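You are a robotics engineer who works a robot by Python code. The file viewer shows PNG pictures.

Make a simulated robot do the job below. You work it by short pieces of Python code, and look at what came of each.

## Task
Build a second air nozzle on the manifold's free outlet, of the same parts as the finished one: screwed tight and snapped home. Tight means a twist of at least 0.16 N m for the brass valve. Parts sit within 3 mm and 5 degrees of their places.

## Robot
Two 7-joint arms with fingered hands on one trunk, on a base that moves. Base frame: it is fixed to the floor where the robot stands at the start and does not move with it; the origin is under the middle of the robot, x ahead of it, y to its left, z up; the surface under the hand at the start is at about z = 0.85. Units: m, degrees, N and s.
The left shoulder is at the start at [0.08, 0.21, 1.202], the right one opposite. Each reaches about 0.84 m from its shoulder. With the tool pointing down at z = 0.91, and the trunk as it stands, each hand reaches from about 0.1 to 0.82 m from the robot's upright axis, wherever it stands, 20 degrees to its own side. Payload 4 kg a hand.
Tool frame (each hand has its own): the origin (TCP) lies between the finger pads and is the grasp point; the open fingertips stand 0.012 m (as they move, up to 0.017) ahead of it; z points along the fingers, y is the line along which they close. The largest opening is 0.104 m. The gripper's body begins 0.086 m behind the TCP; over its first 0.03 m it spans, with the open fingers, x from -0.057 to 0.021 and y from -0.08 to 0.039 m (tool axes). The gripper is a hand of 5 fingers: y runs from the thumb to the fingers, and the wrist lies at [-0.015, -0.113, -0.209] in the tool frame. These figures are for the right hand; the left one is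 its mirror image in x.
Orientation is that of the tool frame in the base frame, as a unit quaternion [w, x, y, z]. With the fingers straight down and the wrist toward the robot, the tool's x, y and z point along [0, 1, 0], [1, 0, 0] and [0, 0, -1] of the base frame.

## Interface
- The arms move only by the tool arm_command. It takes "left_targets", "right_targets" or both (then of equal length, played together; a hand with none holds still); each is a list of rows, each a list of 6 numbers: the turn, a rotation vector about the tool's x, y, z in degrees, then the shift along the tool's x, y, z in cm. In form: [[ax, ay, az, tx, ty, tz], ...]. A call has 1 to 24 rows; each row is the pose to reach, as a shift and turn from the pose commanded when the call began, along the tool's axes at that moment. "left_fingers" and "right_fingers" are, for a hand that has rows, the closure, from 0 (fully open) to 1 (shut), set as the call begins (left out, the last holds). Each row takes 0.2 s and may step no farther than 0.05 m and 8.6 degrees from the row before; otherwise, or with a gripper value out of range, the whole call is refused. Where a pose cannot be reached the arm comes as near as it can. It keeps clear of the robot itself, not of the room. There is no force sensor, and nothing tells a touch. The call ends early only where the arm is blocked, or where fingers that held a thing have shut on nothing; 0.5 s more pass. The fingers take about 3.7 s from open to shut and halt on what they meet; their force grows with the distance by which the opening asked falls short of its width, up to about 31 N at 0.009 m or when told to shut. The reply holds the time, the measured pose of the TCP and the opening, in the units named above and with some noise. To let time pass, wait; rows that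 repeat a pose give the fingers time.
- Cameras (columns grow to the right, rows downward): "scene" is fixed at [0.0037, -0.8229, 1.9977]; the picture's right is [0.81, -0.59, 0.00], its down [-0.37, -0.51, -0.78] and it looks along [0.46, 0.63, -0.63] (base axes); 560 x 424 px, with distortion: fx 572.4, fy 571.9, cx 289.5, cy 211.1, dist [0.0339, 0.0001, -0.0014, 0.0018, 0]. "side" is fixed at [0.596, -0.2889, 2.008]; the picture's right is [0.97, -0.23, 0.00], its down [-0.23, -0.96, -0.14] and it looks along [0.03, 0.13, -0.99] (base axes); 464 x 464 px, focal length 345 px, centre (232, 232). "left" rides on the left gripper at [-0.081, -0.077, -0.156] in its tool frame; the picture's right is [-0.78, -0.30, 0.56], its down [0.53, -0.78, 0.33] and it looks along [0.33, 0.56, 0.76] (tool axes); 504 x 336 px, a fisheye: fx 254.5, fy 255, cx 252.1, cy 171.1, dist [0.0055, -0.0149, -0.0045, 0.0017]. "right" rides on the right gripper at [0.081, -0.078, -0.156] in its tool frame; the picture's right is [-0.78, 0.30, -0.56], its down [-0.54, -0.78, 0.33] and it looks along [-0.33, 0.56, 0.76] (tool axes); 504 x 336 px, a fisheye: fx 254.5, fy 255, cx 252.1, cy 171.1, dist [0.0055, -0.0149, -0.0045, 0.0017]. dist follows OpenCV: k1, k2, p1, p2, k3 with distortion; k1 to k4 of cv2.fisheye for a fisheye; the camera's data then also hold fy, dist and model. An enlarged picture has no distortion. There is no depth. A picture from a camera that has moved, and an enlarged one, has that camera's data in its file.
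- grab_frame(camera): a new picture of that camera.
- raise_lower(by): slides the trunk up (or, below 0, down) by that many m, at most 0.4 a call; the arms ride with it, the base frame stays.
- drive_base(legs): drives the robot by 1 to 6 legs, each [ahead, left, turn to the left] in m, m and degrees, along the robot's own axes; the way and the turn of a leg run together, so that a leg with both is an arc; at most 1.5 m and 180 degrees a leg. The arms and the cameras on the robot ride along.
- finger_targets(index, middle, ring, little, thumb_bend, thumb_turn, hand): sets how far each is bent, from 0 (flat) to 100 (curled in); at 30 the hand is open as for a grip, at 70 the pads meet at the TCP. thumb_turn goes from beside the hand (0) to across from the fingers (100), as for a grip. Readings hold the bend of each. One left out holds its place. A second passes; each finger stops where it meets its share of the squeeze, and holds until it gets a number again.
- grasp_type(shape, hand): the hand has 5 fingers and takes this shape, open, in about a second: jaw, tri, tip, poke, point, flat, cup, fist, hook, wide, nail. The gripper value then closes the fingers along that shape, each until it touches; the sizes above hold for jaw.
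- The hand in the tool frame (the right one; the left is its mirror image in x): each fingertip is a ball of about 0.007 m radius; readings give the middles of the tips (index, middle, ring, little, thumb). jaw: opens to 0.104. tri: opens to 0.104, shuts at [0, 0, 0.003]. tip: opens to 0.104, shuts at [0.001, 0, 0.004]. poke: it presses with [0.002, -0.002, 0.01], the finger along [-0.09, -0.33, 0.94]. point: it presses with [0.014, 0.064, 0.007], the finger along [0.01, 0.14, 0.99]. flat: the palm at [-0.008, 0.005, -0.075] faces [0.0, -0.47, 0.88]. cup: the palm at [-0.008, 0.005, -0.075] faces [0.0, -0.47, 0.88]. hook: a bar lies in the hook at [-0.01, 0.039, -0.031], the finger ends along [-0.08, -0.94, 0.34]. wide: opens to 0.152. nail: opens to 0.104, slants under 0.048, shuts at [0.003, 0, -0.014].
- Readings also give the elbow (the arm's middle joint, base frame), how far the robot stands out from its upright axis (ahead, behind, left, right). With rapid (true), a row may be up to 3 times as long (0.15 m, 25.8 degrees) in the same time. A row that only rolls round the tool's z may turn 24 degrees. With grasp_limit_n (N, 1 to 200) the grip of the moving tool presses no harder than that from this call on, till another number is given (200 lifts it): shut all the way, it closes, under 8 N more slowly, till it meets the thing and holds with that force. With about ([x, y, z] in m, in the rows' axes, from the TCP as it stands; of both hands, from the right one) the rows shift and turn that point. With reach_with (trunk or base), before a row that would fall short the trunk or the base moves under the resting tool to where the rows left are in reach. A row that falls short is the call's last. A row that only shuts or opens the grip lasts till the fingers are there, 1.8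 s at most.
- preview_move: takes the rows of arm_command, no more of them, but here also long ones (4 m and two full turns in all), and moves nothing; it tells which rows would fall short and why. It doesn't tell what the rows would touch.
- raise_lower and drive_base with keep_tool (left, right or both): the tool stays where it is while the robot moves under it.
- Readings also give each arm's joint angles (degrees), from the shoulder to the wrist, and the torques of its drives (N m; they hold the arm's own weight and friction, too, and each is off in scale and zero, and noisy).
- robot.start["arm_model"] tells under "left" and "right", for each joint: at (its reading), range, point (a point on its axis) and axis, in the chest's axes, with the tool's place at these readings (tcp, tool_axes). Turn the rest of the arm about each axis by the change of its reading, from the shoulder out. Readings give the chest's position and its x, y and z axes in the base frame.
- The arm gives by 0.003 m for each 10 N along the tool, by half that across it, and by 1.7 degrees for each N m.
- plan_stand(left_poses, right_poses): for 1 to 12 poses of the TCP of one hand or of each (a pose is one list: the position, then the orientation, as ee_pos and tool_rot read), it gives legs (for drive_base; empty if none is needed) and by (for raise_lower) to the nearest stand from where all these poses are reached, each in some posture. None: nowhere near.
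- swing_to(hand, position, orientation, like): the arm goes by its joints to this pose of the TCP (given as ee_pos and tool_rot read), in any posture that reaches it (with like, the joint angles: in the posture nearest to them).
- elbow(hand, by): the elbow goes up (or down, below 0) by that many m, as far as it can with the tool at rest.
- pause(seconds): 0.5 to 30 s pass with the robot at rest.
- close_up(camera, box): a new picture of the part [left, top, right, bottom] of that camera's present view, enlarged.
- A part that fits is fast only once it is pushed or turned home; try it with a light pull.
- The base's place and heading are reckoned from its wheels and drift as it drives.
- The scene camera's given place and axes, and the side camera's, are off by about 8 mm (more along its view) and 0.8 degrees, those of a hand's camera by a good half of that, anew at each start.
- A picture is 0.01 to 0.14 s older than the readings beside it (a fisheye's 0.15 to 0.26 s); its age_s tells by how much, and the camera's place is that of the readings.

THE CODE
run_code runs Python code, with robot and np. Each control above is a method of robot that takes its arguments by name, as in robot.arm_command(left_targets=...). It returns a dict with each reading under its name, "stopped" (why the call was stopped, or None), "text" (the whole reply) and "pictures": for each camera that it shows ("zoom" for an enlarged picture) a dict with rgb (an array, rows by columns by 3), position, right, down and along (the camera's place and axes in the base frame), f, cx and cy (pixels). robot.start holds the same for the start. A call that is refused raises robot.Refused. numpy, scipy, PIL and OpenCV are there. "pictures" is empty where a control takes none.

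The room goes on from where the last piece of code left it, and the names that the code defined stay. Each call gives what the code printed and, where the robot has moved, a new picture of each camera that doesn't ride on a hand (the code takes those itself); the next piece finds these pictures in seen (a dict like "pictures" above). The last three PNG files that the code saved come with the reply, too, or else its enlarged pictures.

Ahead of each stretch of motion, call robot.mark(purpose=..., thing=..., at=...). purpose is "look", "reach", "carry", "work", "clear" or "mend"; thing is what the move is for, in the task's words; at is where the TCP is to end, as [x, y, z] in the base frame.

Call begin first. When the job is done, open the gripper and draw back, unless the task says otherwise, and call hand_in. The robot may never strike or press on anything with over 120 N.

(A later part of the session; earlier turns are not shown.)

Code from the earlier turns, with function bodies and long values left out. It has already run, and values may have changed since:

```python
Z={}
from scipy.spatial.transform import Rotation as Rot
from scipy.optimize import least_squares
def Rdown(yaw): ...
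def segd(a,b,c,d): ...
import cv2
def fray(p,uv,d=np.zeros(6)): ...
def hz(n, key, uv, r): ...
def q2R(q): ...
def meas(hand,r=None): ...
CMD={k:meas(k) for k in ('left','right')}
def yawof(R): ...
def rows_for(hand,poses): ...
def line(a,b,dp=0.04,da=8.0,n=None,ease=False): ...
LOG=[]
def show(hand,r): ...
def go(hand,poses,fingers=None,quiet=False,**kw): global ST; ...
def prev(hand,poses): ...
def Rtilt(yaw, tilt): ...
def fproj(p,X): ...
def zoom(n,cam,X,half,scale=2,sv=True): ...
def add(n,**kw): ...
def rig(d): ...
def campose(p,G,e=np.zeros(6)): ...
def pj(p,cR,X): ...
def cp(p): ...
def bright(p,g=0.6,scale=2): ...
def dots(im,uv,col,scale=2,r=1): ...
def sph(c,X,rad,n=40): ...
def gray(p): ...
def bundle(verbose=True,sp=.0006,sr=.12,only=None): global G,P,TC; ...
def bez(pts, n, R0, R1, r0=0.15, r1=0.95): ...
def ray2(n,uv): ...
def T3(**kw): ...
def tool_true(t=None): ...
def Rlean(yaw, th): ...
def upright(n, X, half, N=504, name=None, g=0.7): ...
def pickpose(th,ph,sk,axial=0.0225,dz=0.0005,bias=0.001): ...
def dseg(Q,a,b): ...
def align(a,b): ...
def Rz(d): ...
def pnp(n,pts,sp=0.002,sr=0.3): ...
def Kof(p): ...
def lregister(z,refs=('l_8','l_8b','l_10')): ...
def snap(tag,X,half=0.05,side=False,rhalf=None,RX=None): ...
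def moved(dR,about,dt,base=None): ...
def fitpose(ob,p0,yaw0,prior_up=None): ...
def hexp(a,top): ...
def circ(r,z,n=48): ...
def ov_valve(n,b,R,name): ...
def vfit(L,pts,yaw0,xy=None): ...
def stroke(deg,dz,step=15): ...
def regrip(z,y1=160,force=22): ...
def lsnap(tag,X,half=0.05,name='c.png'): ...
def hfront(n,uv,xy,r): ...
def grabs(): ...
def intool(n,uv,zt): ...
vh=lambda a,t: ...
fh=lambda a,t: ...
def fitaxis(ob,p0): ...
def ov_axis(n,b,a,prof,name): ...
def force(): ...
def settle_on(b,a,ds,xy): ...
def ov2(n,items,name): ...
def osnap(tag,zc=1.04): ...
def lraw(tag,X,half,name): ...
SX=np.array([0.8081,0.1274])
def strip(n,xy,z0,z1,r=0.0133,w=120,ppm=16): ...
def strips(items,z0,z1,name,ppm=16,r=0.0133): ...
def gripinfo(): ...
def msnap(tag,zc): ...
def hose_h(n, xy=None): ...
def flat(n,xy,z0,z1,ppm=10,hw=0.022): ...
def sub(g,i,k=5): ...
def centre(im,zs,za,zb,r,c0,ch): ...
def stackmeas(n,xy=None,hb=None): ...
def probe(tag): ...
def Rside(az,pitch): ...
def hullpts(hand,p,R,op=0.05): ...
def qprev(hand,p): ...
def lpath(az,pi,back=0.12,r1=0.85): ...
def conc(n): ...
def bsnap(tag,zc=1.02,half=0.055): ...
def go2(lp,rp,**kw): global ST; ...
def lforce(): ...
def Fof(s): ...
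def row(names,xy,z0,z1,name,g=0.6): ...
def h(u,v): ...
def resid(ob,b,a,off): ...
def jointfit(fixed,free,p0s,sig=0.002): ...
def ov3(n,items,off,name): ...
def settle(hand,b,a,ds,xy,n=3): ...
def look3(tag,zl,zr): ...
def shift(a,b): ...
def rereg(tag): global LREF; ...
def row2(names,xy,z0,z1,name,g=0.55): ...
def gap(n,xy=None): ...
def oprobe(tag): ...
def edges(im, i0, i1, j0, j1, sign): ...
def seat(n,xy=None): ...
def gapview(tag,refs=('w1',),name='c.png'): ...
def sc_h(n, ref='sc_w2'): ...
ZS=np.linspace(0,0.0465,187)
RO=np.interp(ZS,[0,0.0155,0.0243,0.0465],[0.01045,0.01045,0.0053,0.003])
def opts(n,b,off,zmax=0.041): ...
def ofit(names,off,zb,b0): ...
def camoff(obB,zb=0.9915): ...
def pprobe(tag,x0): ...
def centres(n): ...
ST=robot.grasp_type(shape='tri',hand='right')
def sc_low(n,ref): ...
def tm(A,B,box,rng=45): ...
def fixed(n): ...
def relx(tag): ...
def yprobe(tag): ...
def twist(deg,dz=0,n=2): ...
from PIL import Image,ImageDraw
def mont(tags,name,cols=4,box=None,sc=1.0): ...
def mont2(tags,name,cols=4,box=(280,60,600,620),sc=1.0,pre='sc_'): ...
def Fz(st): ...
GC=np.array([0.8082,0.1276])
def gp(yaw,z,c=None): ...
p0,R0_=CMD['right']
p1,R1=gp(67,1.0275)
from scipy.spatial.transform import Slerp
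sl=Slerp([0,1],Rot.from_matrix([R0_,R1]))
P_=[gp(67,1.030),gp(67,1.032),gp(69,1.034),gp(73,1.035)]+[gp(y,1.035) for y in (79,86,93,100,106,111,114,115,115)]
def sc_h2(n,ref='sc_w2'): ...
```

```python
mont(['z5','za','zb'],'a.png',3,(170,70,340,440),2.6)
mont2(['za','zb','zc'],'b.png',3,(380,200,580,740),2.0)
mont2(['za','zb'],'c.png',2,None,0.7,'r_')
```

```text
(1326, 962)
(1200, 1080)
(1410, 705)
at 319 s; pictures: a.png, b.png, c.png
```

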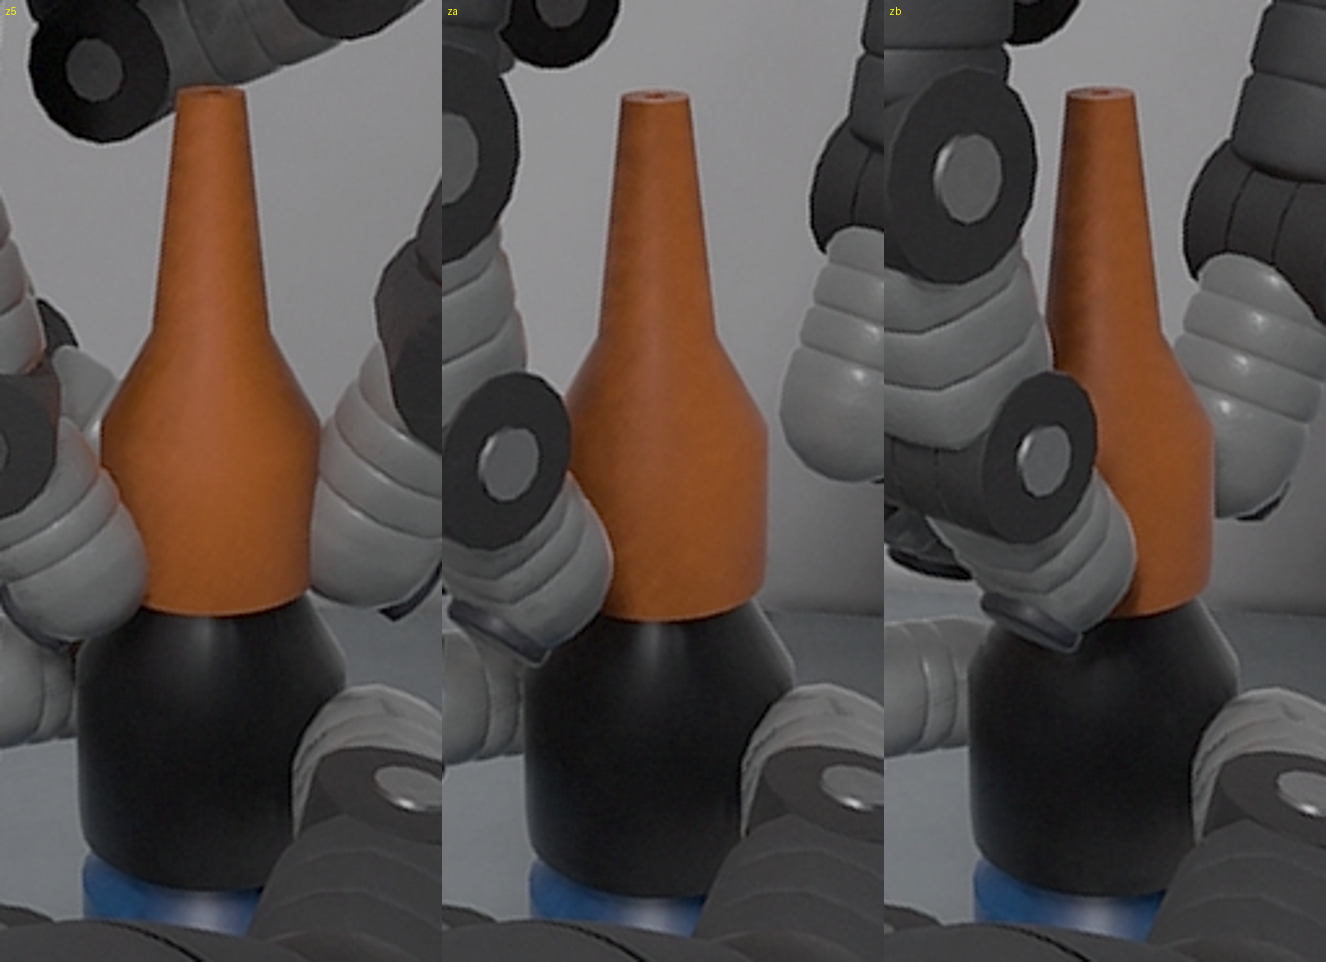

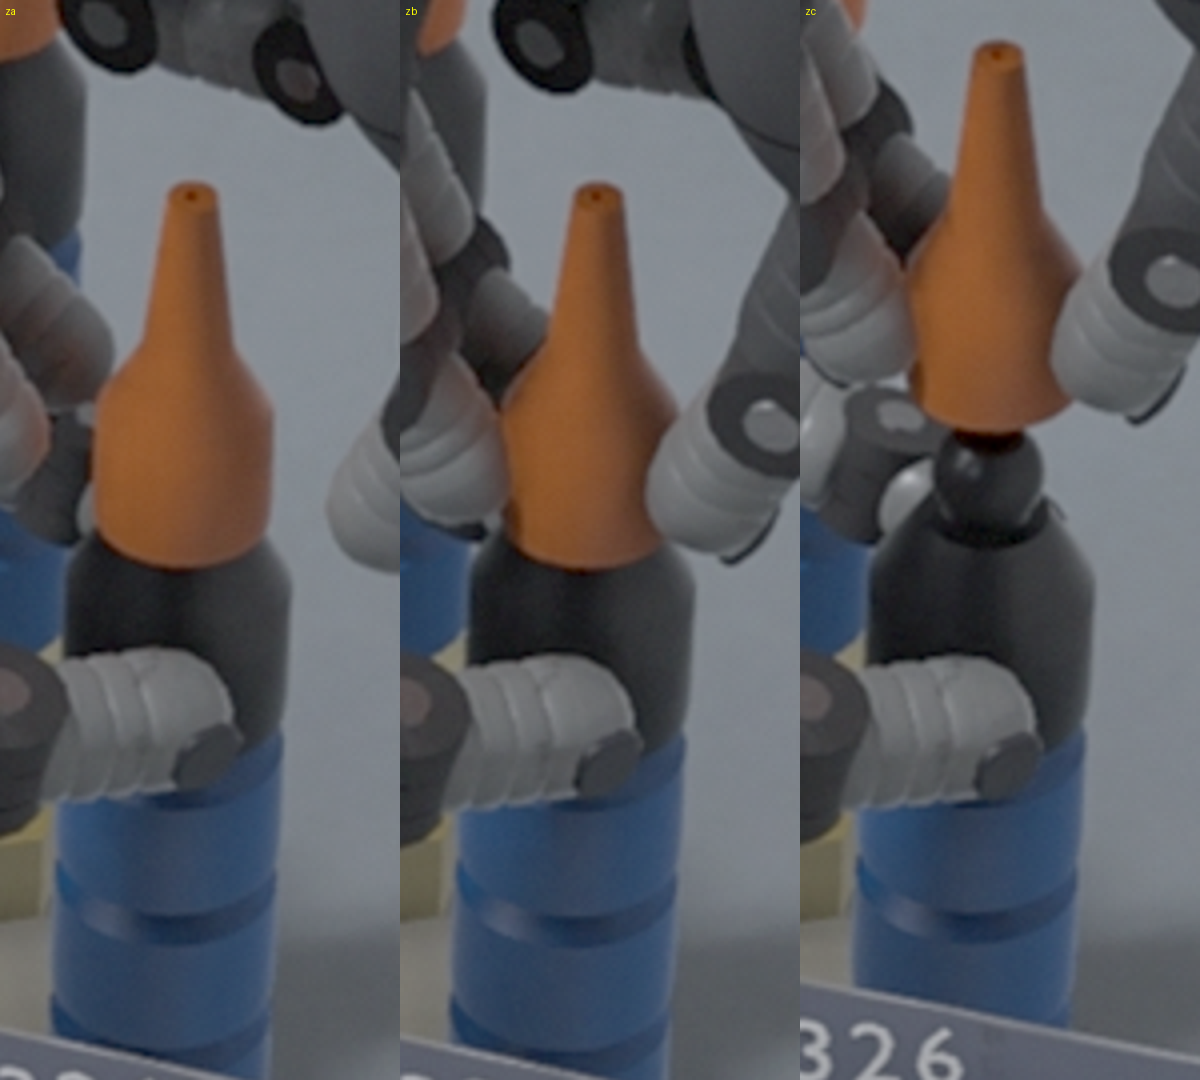

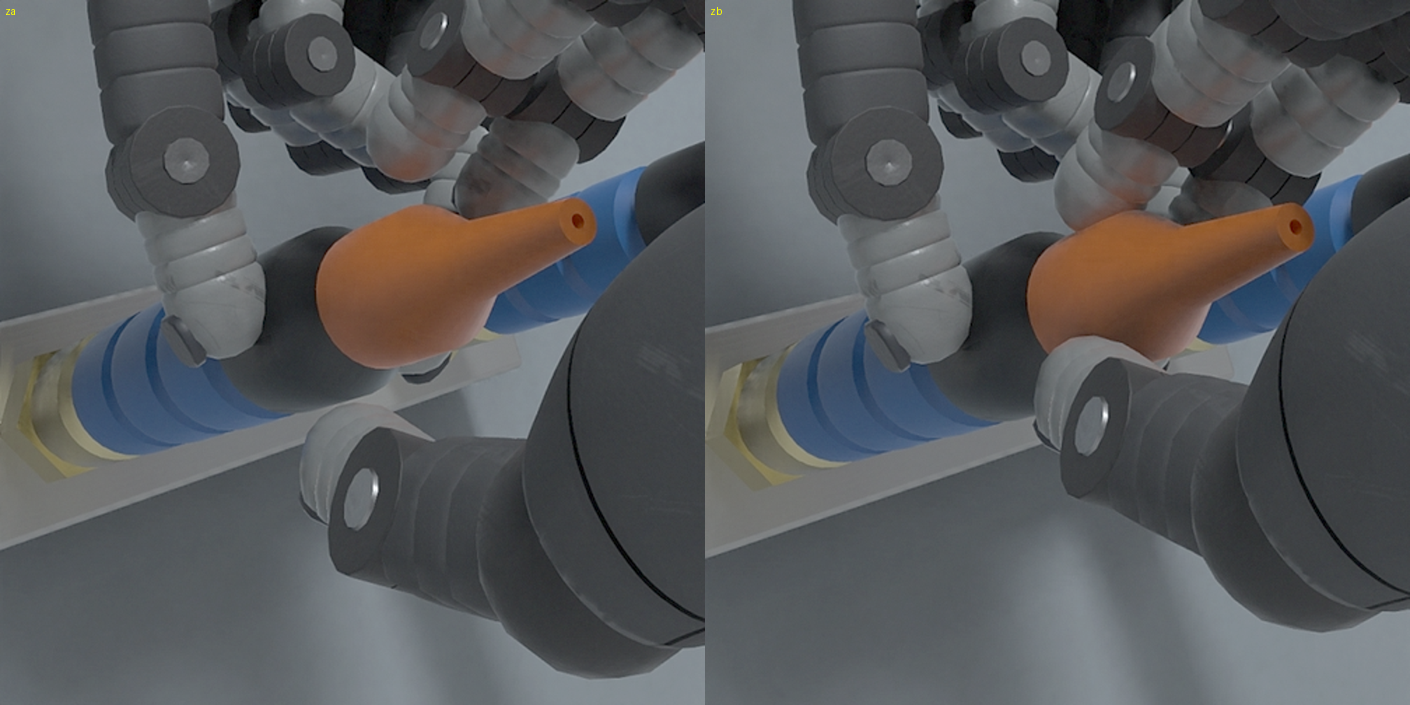

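```python
robot.mark(purpose="work",thing="orange nozzle tip",at=[float(v) for v in gp(115,1.0335)[0]])
go('right',[gp(115,z) for z in (1.051,1.047,1.0435,1.041,1.039,1.037,1.0355,1.0343,1.0335,1.0335)],quiet=True)
x=yprobe('zd');sc_h2('sc_zd');gripinfo()
```

```text
zd yaw 115 cmd z 1.0335 F [-2.5 -1.6 -2.7] L [ 1.1 -0.5 -0.7] x 5.46 spout -1.42 mm tau7 [-0.19, 0.23, -0.19]
sc_zd hose [-0.17 -0.79] 0.96
centre [0.6 1.9] d 15.0 [65.0, 66.0, 100.0, 100.0, 64.0, 100.0]
at 322 s; pictures: scene, side, a.png, b.png, c.png
```

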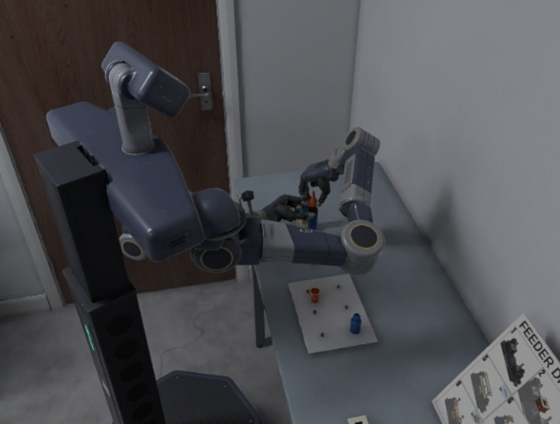

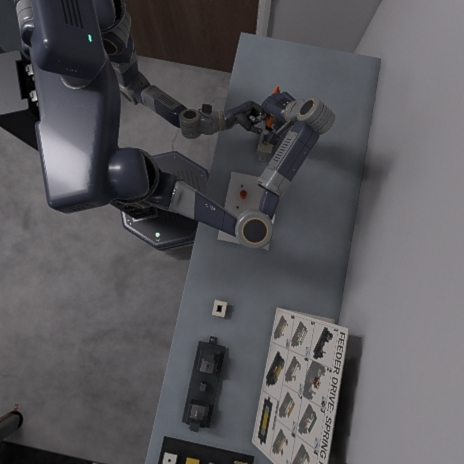

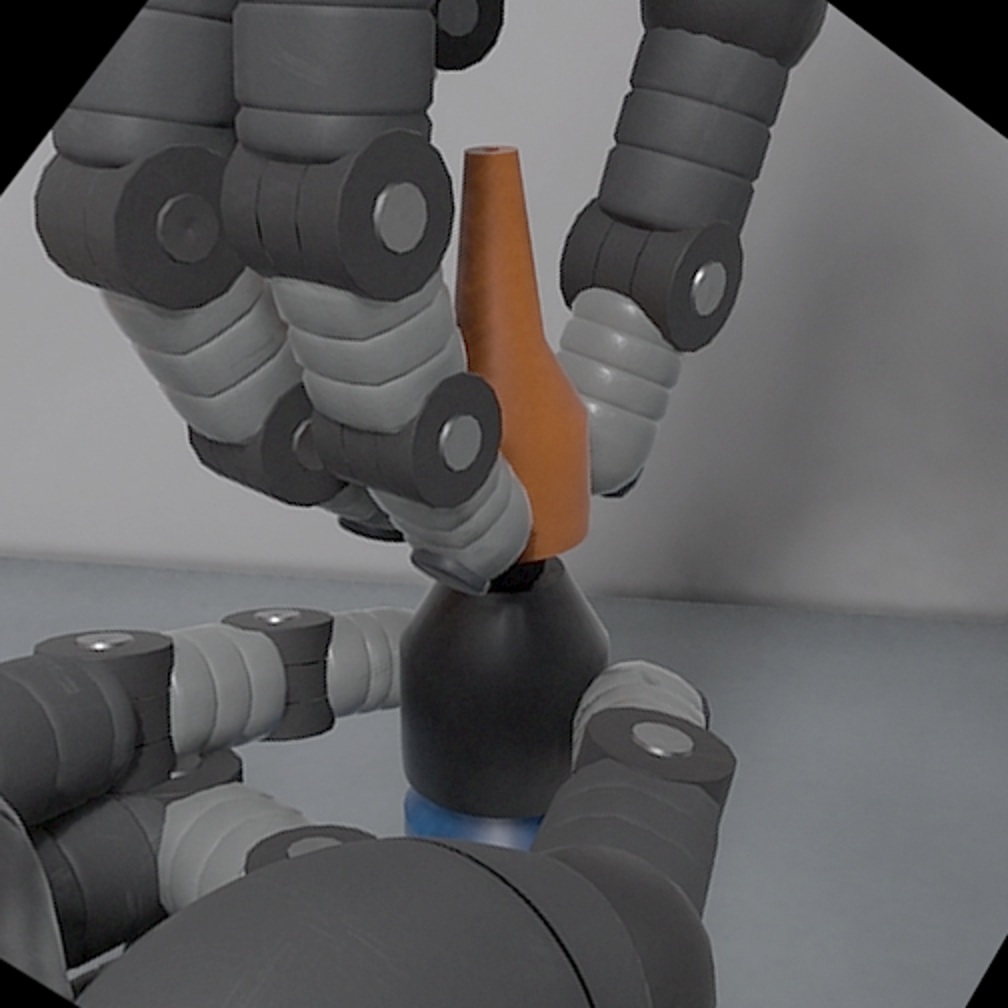

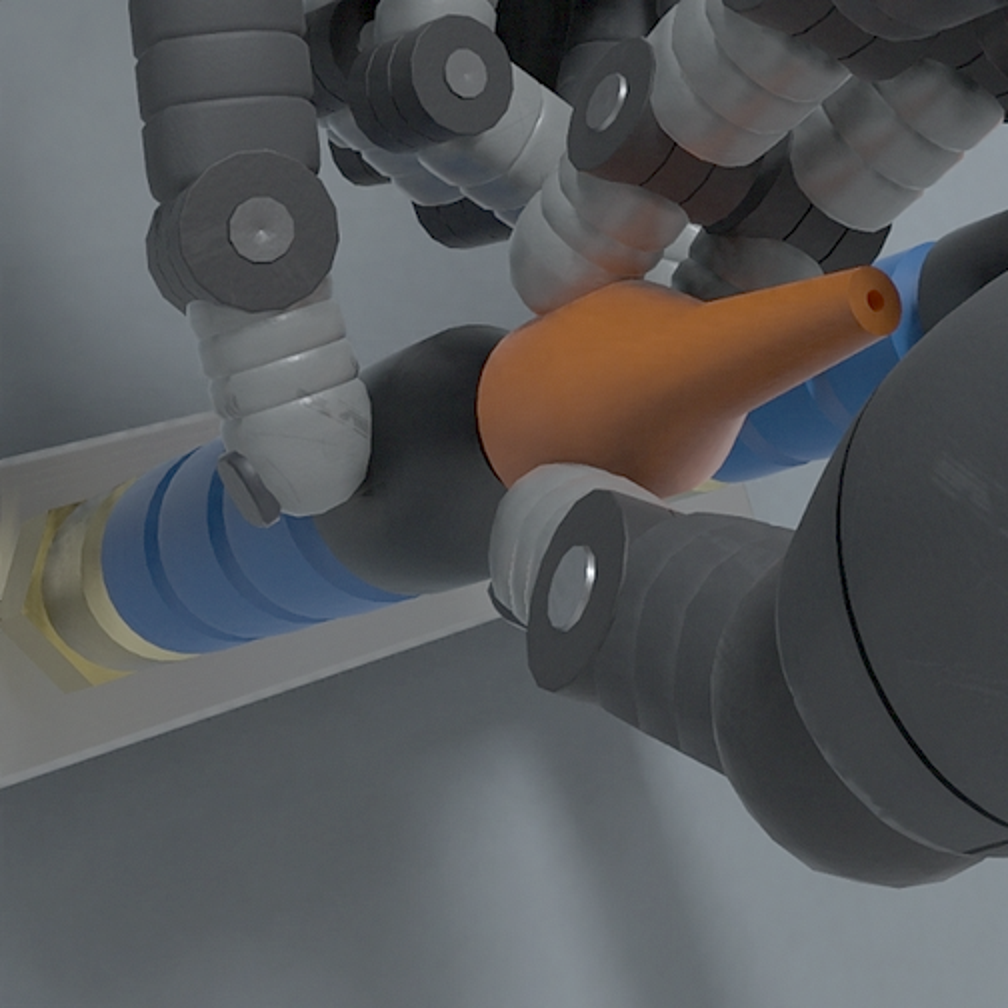

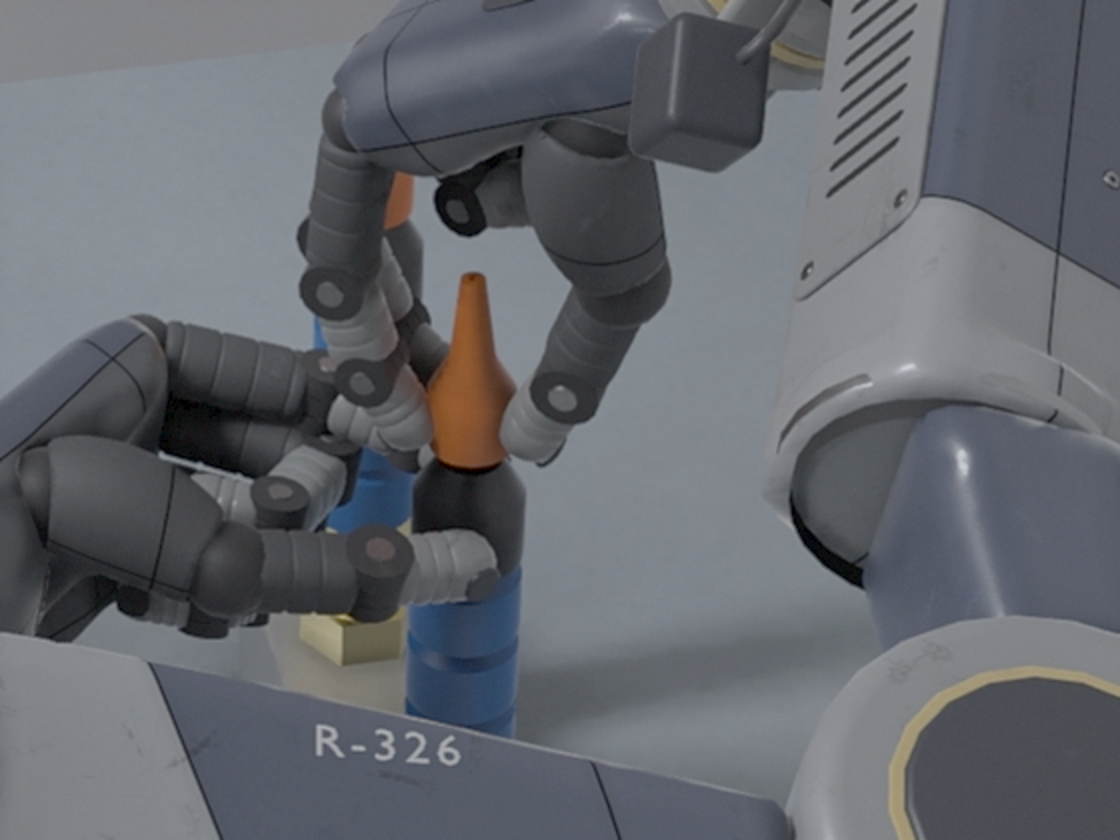

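```python
robot.mark(purpose="work",thing="orange nozzle tip",at=[float(v) for v in gp(20,1.033)[0]])
go('right',[gp(y,1.0335) for y in (111,105,99,93,88,85,85)],quiet=True)
x=yprobe('ze');sc_h2('sc_ze');gripinfo()
```

```text
ze yaw 85 cmd z 1.0335 F [-1.1 -0.2 -0. ] L [-1.5  0.5  2.1] x 2.47 spout -3.15 mm tau7 [-0.09, 0.91, -0.08]
sc_ze hose [ 0.68 -0.99] 0.97
centre [-0.9  1.3] d 14.5 [66.0, 66.0, 100.0, 100.0, 64.0, 100.0]
at 323 s; pictures: scene, side, a.png, b.png, c.png
```

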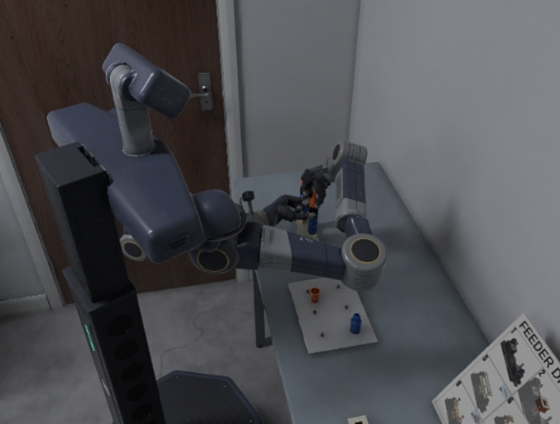

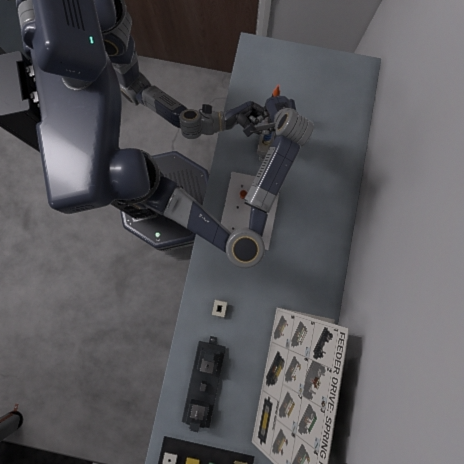

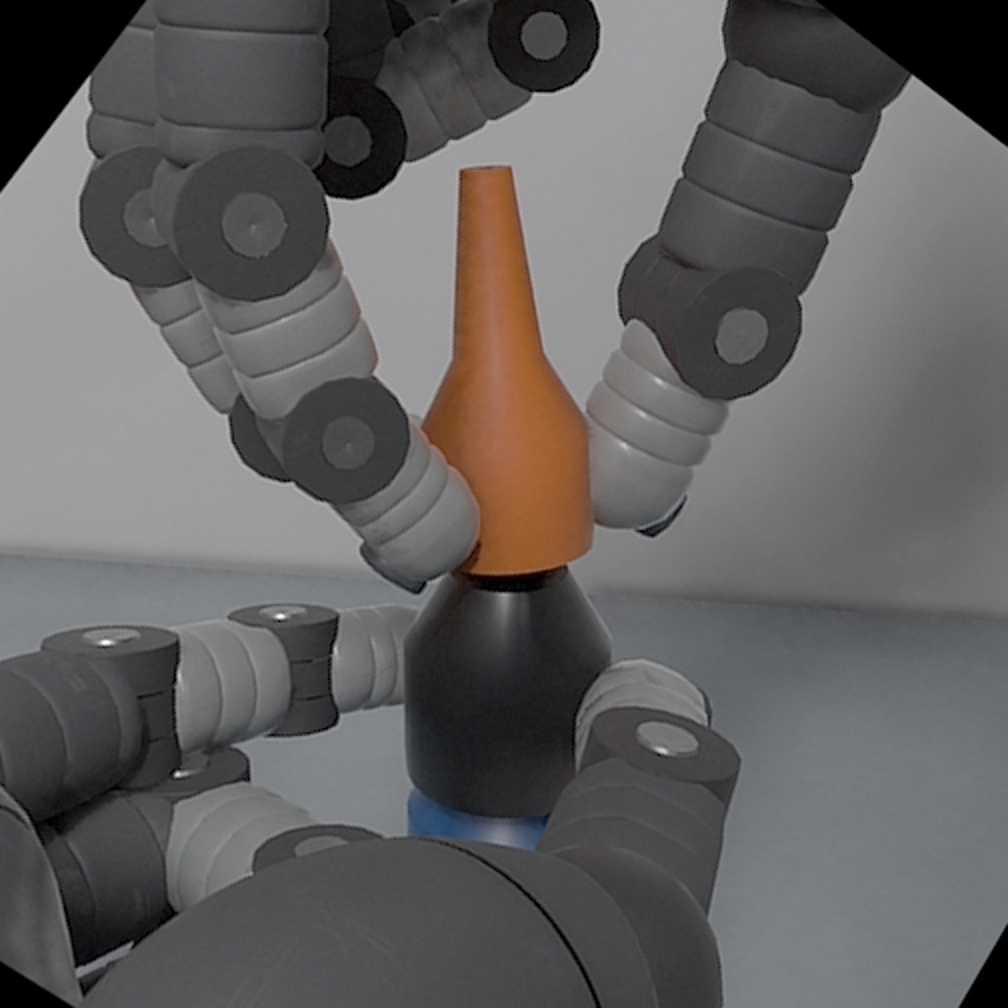

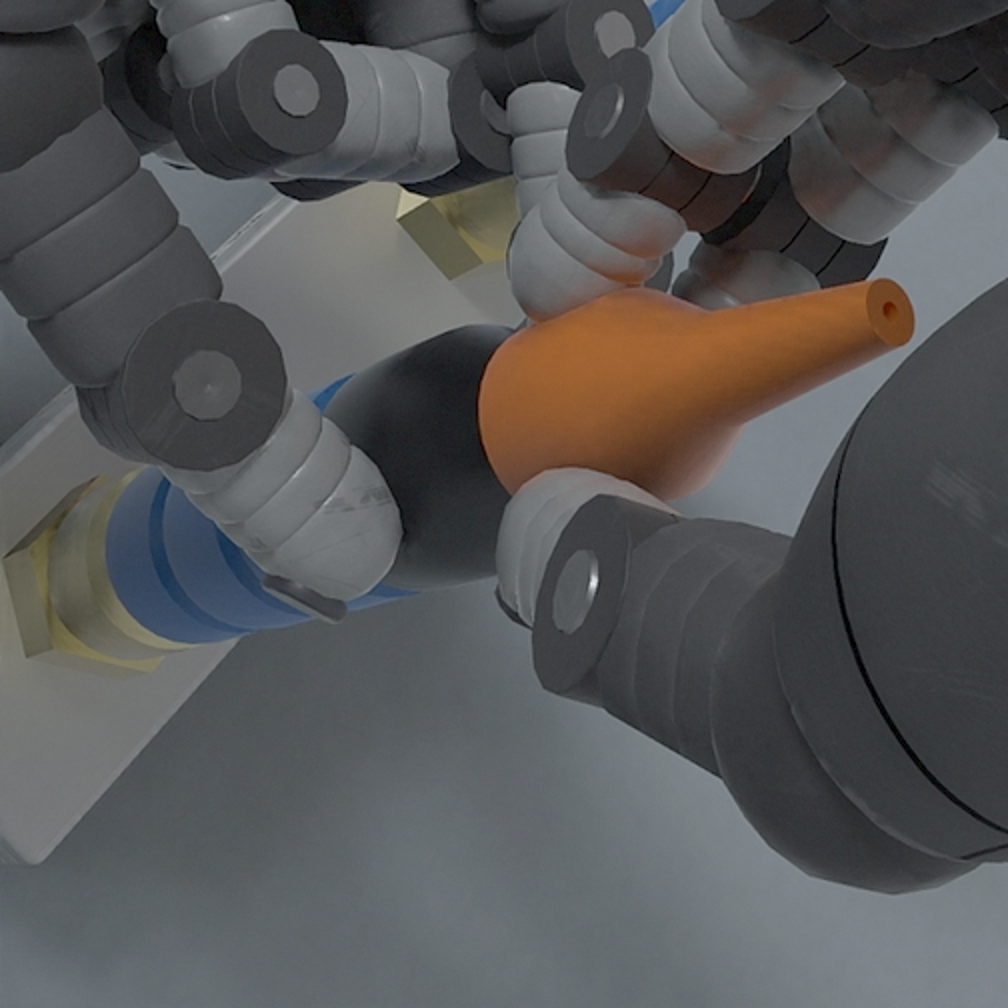

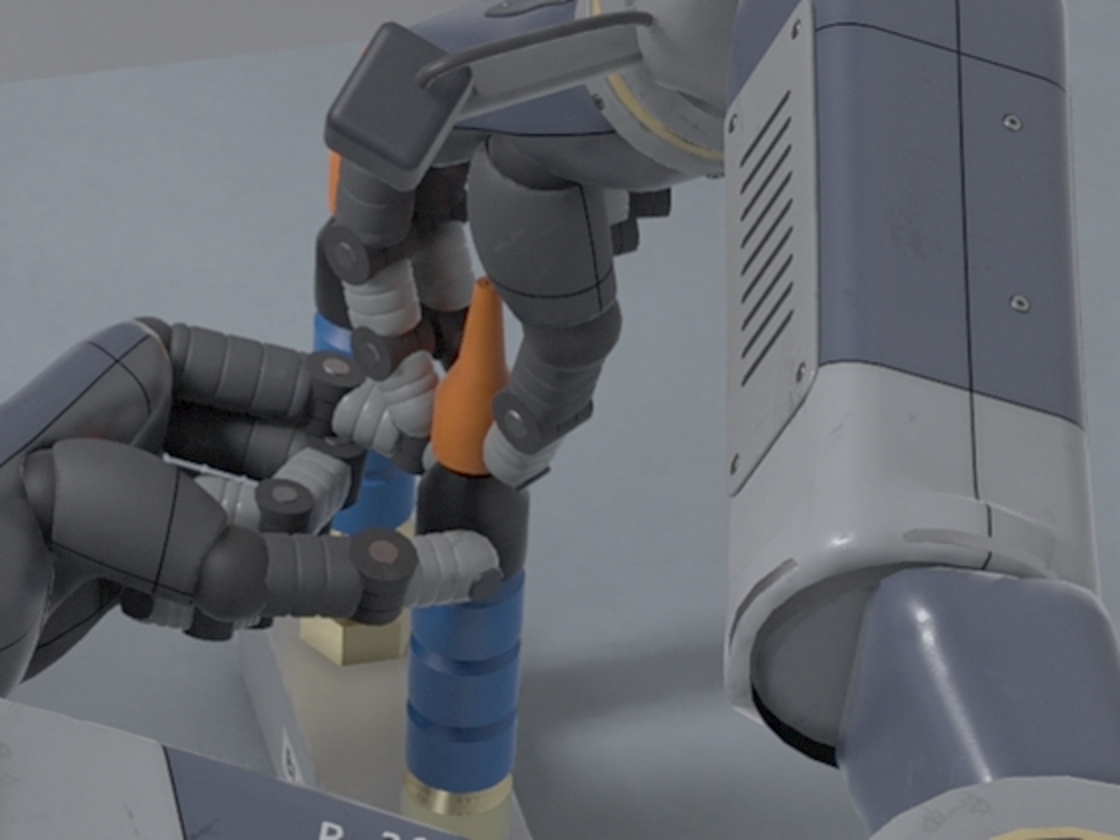

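```python
print(ZS[[0,-1]],len(ZS),RO[[0,-1]])
def otilt(tag,x0=0.,draw=False):
    b0=np.r_[SX,1.0203+x0/1000];D=[];names=['l_'+tag,'r_'+tag];CT=[]
    for n in names:
        p=Z[n];I=cv2.resize(np.asarray(p['rgb']).astype('float32'),None,fx=2,fy=2,interpolation=cv2.INTER_CUBIC)
        o=cv2.GaussianBlur(I[...,0]-I[...,2],(0,0),1.0);c,R=cp(p)
        m0=pj(p,(c,R),b0+[0,0,0.022])*2+.5;v0=o[int(m0[1]),int(m0[0])]
        loc=cv2.dilate(o,np.ones((11,11),np.uint8));m=((o>0.5*loc)&(o>0.25*v0)&(o>0.3*I[...,0])).astype('uint8')
        nl,lb=cv2.connectedComponents(m);m=(lb==lb[int(m0[1]),int(m0[0])]).astype('uint8')
        ct=max(cv2.findContours(m,cv2.RETR_EXTERNAL,cv2.CHAIN_APPROX_NONE)[0],key=len)[:,0][::4]
        bl=cv2.dilate(cv2.GaussianBlur(I[...,2],(0,0),1.5),np.ones((13,13),np.uint8))[ct[:,1],ct[:,0]]
        uv=(ct+.5)/2-.5;V=np.c_[(uv[:,0]-p['cx'])/p['f'],(uv[:,1]-p['cy'])/p['f'],np.ones(len(uv))]@R.T;V/=np.linalg.norm(V,axis=1)[:,None]
        t=pj(p,(c,R),b0+[0,0,0.026 if n[0]=='r' else 0.018])*2+.5;d=pj(p,(c,R),b0+[0,0,0.04])*2+.5-m0
        keep=((ct-t)@d>0)|(bl<42)
        D.append((c,V[keep]));CT.append((I,ct[keep]))
    def res(x):
        a=np.r_[x[:2],1];a=a/np.linalg.norm(a);out=[]
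        for k,(c,V) in enumerate(D):
            b=b0+x[2+3*k:5+3*k];Q=b+ZS[:,None]*a-c
            va=V@a;t=(Q@a)[None]/va[:,None];P=t[...,None]*V[:,None]-Q[None]
            rr=np.linalg.norm(P,axis=2);j=(rr-RO).argmin(1);i=np.arange(len(V));u=P[i,j]/rr[i,j][:,None]
            out.append(((rr[i,j]-RO[j])*np.linalg.norm(np.cross(u,V),axis=1)-x[8+k])/0.00015)
        return np.r_[np.concatenate(out),x[8:]/0.0001,x[2:8]/0.002]
    x=np.r_[0.003,0.003,np.zeros(8)];sc=[.02]*2+[.001]*6+[.0001]*2
    x=least_squares(res,x,x_scale=sc,loss='soft_l1').x;s=least_squares(res,x,x_scale=sc,loss='cauchy');x=s.x
    print(tag,'tilt',np.degrees(x[:2]).round(2),'offs',(x[2:]*1000).round(2),'med %.2f'%np.median(abs(s.fun)))
    if draw:
        ims=[]
        for I,ct in CT:
            J=(255*(I.clip(0,255)/255)**.7).astype('uint8').copy()
            for q in ct: cv2.circle(J,tuple(int(v) for v in q),2,(0,255,0),-1)
            ims.append(cv2.resize(J,(700,700)))
        Image.fromarray(np.hstack(ims)).save('d.png')
    a=np.r_[x[:2],1];return a/np.linalg.norm(a)
for t,x0 in (('y1',-1),('y3',2),('y4',3),('z0',3),('z1',0),('z2',0),('z3',0),('z4',0),('z5',0),('za',0),('zb',0),('zd',5)):
    try: otilt(t,x0)
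    except Exception as e: print(t,e)
a=otilt('ze',2.5,True)
```

```text
[0.     0.0465] 187 [0.0104 0.003 ]
y1 tilt [-0.05 -1.08] offs [ 2.01 -1.56 -1.12  0.48  0.74 -0.32 -0.13 -0.09] med 0.35
y3 tilt [ 0.29 -0.72] offs [ 2.07 -1.18 -0.15  1.73  1.68 -0.32 -0.13 -0.08] med 0.35
y4 tilt [0.98 0.27] offs [ 1.49 -1.15 -0.32  0.1   3.03 -1.73 -0.15 -0.02] med 0.30
z0 tilt [0.78 0.23] offs [ 1.78 -1.18 -0.42 -0.12  2.92 -1.33 -0.13 -0.03] med 0.29
z1 tilt [1.52 0.05] offs [ 1.29 -0.19 -1.19  0.51  1.23 -3.65 -0.16 -0.03] med 0.33
z2 tilt [2.34 0.85] offs [ 1.44 -0.11 -1.12  1.22  1.44 -0.86 -0.13 -0.05] med 0.34
z3 tilt [2.64 0.85] offs [ 1.29  0.08 -1.   -0.2   1.4  -1.35 -0.13 -0.02] med 0.34
z4 tilt [1.81 2.  ] offs [ 0.79  0.45 -1.11 -1.49  1.53 -1.05 -0.25 -0.11] med 0.38
z5 tilt [-0.01 -0.23] offs [ 1.29 -0.15 -1.17  0.42  2.75 -1.52 -0.15 -0.07] med 0.32
za tilt [-0.21  0.7 ] offs [ 2.59 -0.81 -2.02 -0.51  3.08 -4.23 -0.08  0.01] med 0.40
zb tilt [-0.22  0.08] offs [-0.03 -0.16  0.03 -0.36  0.27  0.08 -0.   -0.  ] med 1.42
zd tilt [-0.58  0.66] offs [ 0.03  0.13 -0.29 -1.23  0.4  -0.01 -0.01  0.  ] med 1.15
ze tilt [4.51 2.49] offs [-4.09  0.33  1.37  0.93  2.33 -1.72 -0.44 -0.03] med 0.41
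at 323 s; pictures: d.png
```

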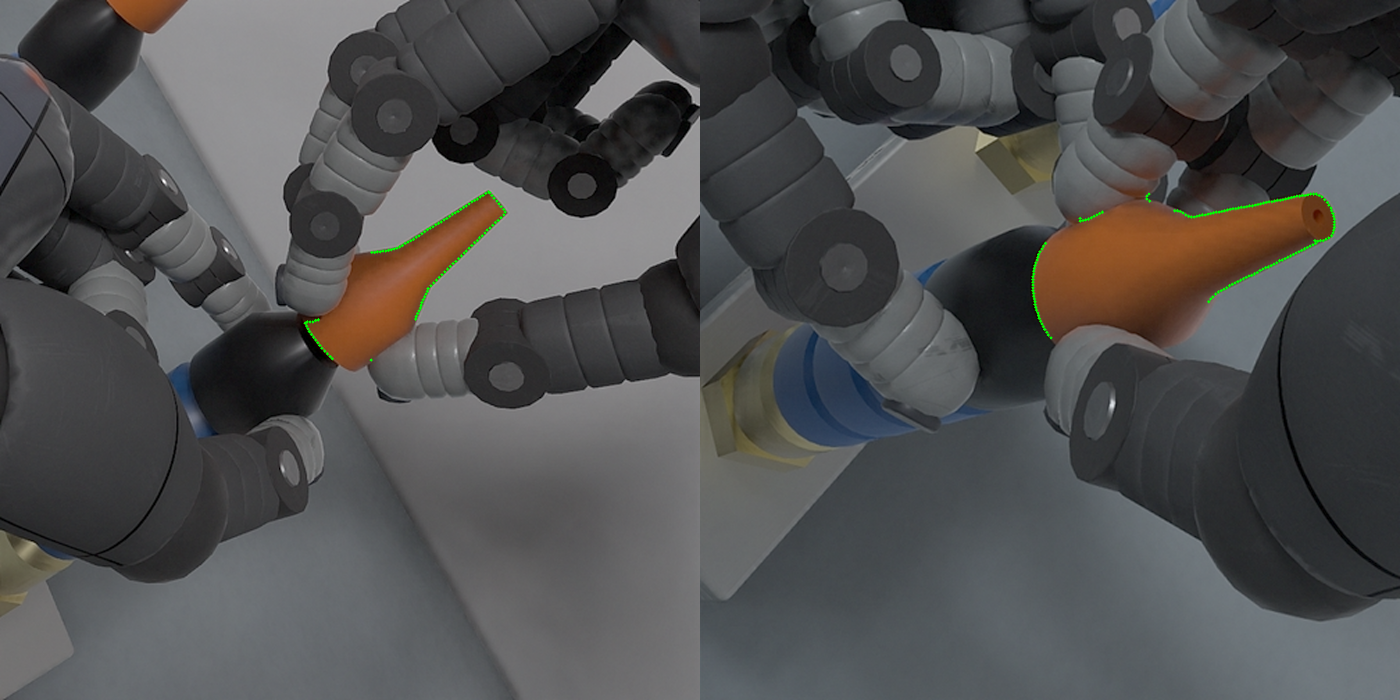

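```python
CB=np.r_[GC,1.0262]
def twstep(deg,dz,corr=(0,0),dxy=(0,0),n=3):
    global CB
    rv=np.radians([-corr[1],corr[0],0]);d=np.r_[np.array(dxy)/1000,dz/1000]
    P_=[moved((Rot.from_euler('z',deg*k,degrees=True)*Rot.from_rotvec(rv*k)).as_matrix(),CB,d*k) for k in list(np.linspace(1/n,1,n))+[1]]
    CB=CB+np.r_[d[:2],0];return P_
def full(tag,x0=0):
    x=yprobe(tag)
    try: sc_h('sc_'+tag)
    except Exception: print('hose shift > 3')
    gripinfo();return x,otilt(tag,x)
go('right',twstep(-10,0,(-4.0,-2.3),(-0.6,0.3)),quiet=True)
x,a=full('zf')
```

```text
zf yaw 75 cmd z 1.0334 F [-2.8 -1.1  1. ] L [ 2.3 -0.   1.9] x 1.14 spout -1.11 mm tau7 [0.28, 0.72, -0.07]
sc_zf [('hose', array([ 0.28, -0.02]), 0.98), ('fin', array([-2.64,  1.07]), 0.49)]
centre [-0.9  1.3] d 14.5 [66.0, 66.0, 100.0, 100.0, 64.0, 100.0]
zf tilt [-0.6   0.94] offs [ 1.78  0.15 -0.93  1.27  3.45 -1.61 -0.14  0.  ] med 0.32
at 325 s; pictures: scene, side, a.png, b.png, c.png
```

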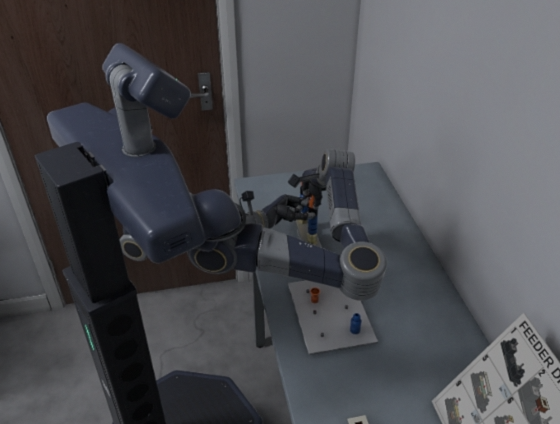

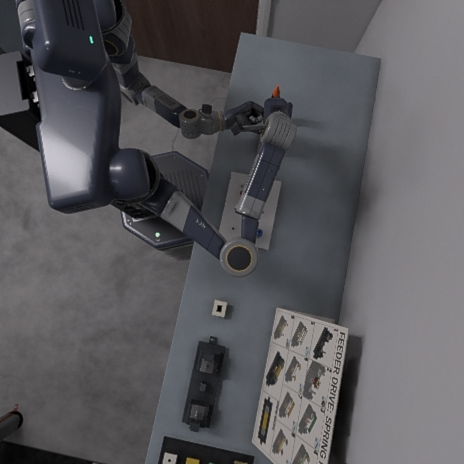

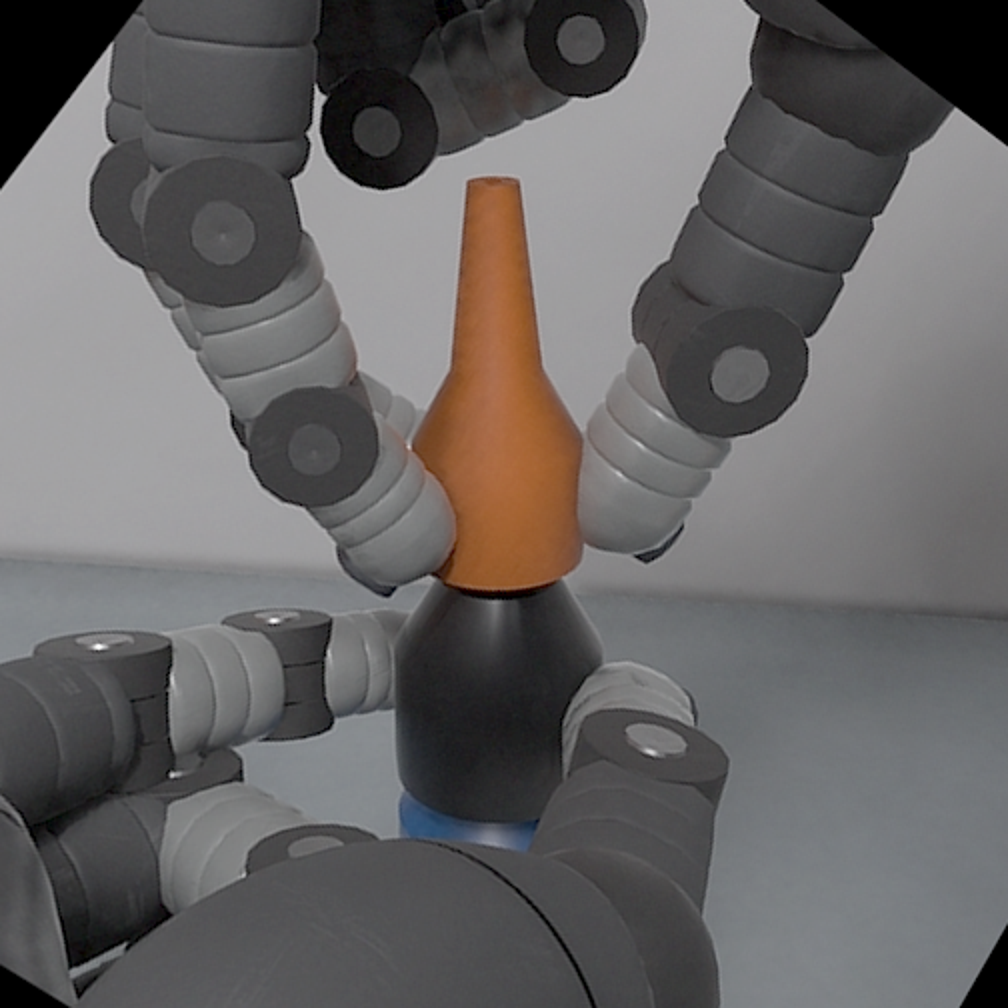

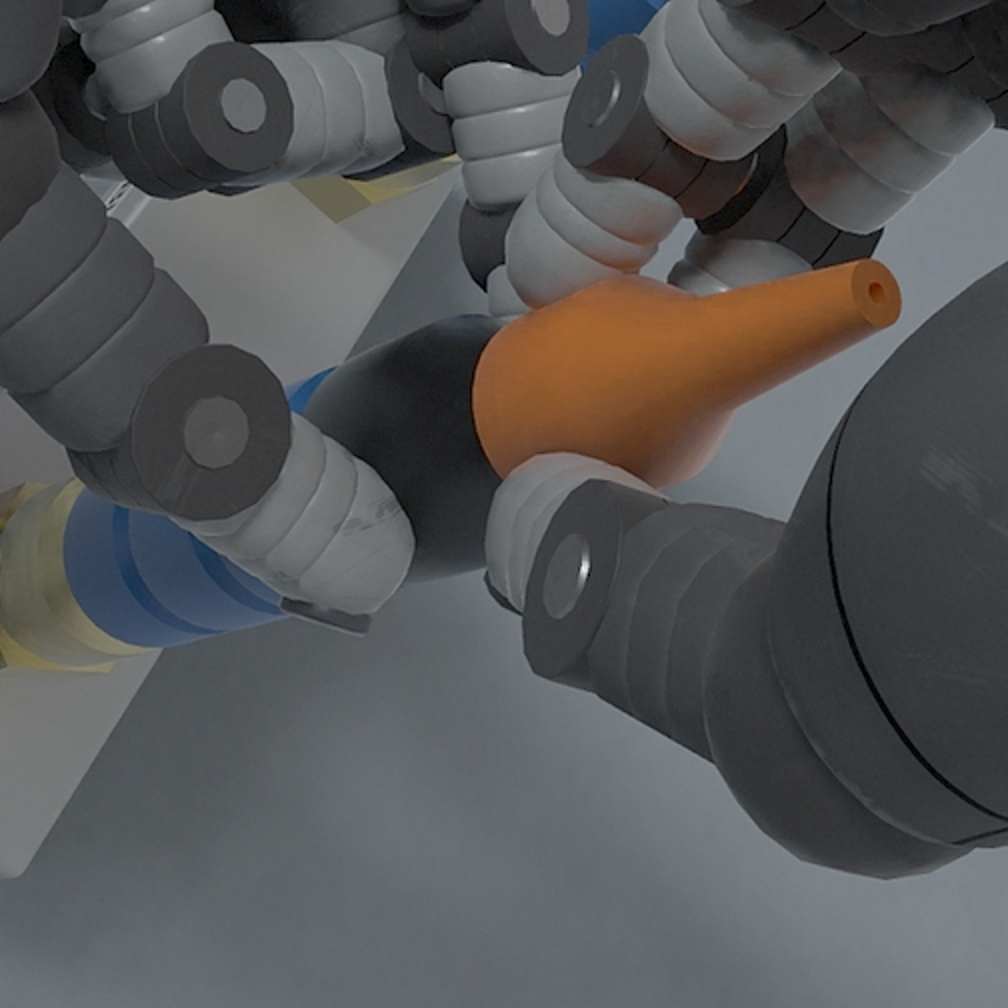

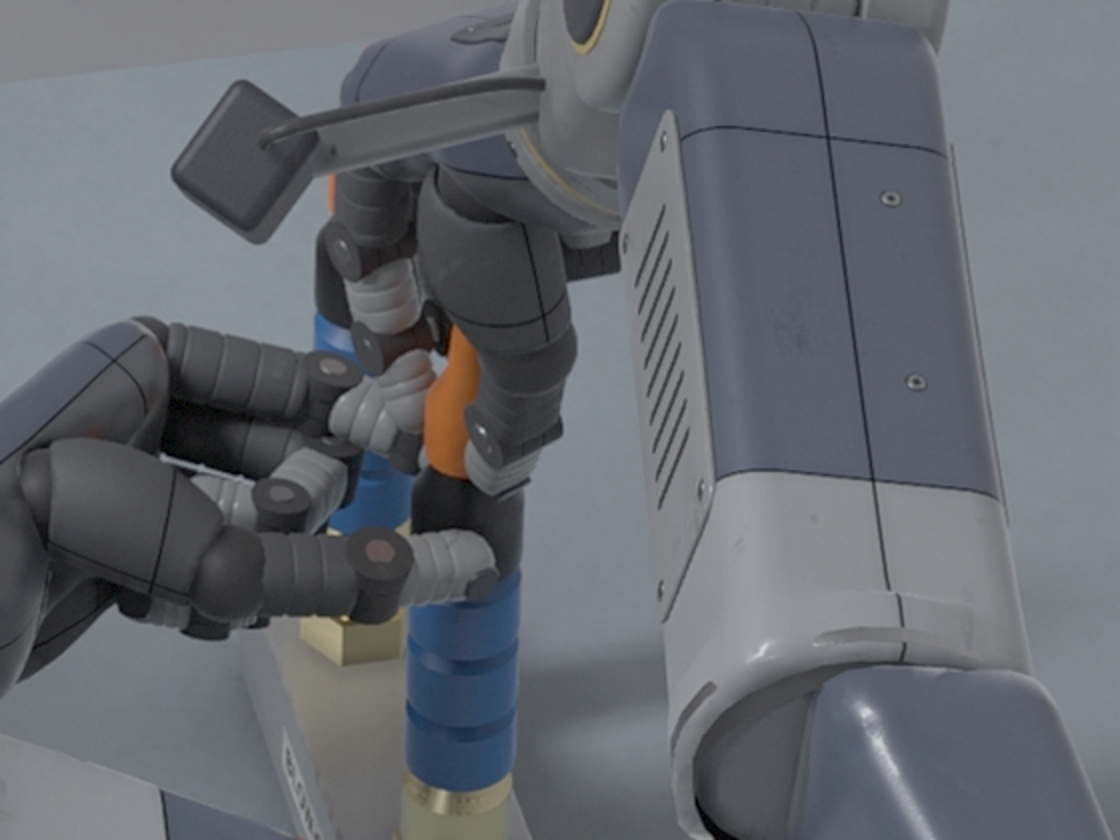

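```python
go('right',twstep(-12,-1.3,(0.3,-0.6),(0.5,0.0)),quiet=True)
x,a=full('zg')
```

```text
zg yaw 63 cmd z 1.0321 F [-1.2  0.6 -3.1] L [0.7 0.2 2.1] x 0.57 spout -0.73 mm tau7 [-0.15, 0.75, 0.0]
sc_zg [('hose', array([ 0.47, -0.12]), 0.98), ('fin', array([-1.11,  0.13]), 0.74)]
centre [-0.9  1.3] d 14.5 [66.0, 66.0, 100.0, 100.0, 64.0, 100.0]
zg tilt [-1.26  0.23] offs [ 2.23  0.26 -0.95  0.46  0.48 -2.2  -0.18 -0.06] med 0.34
at 326 s; pictures: scene, side, a.png, b.png, c.png
```

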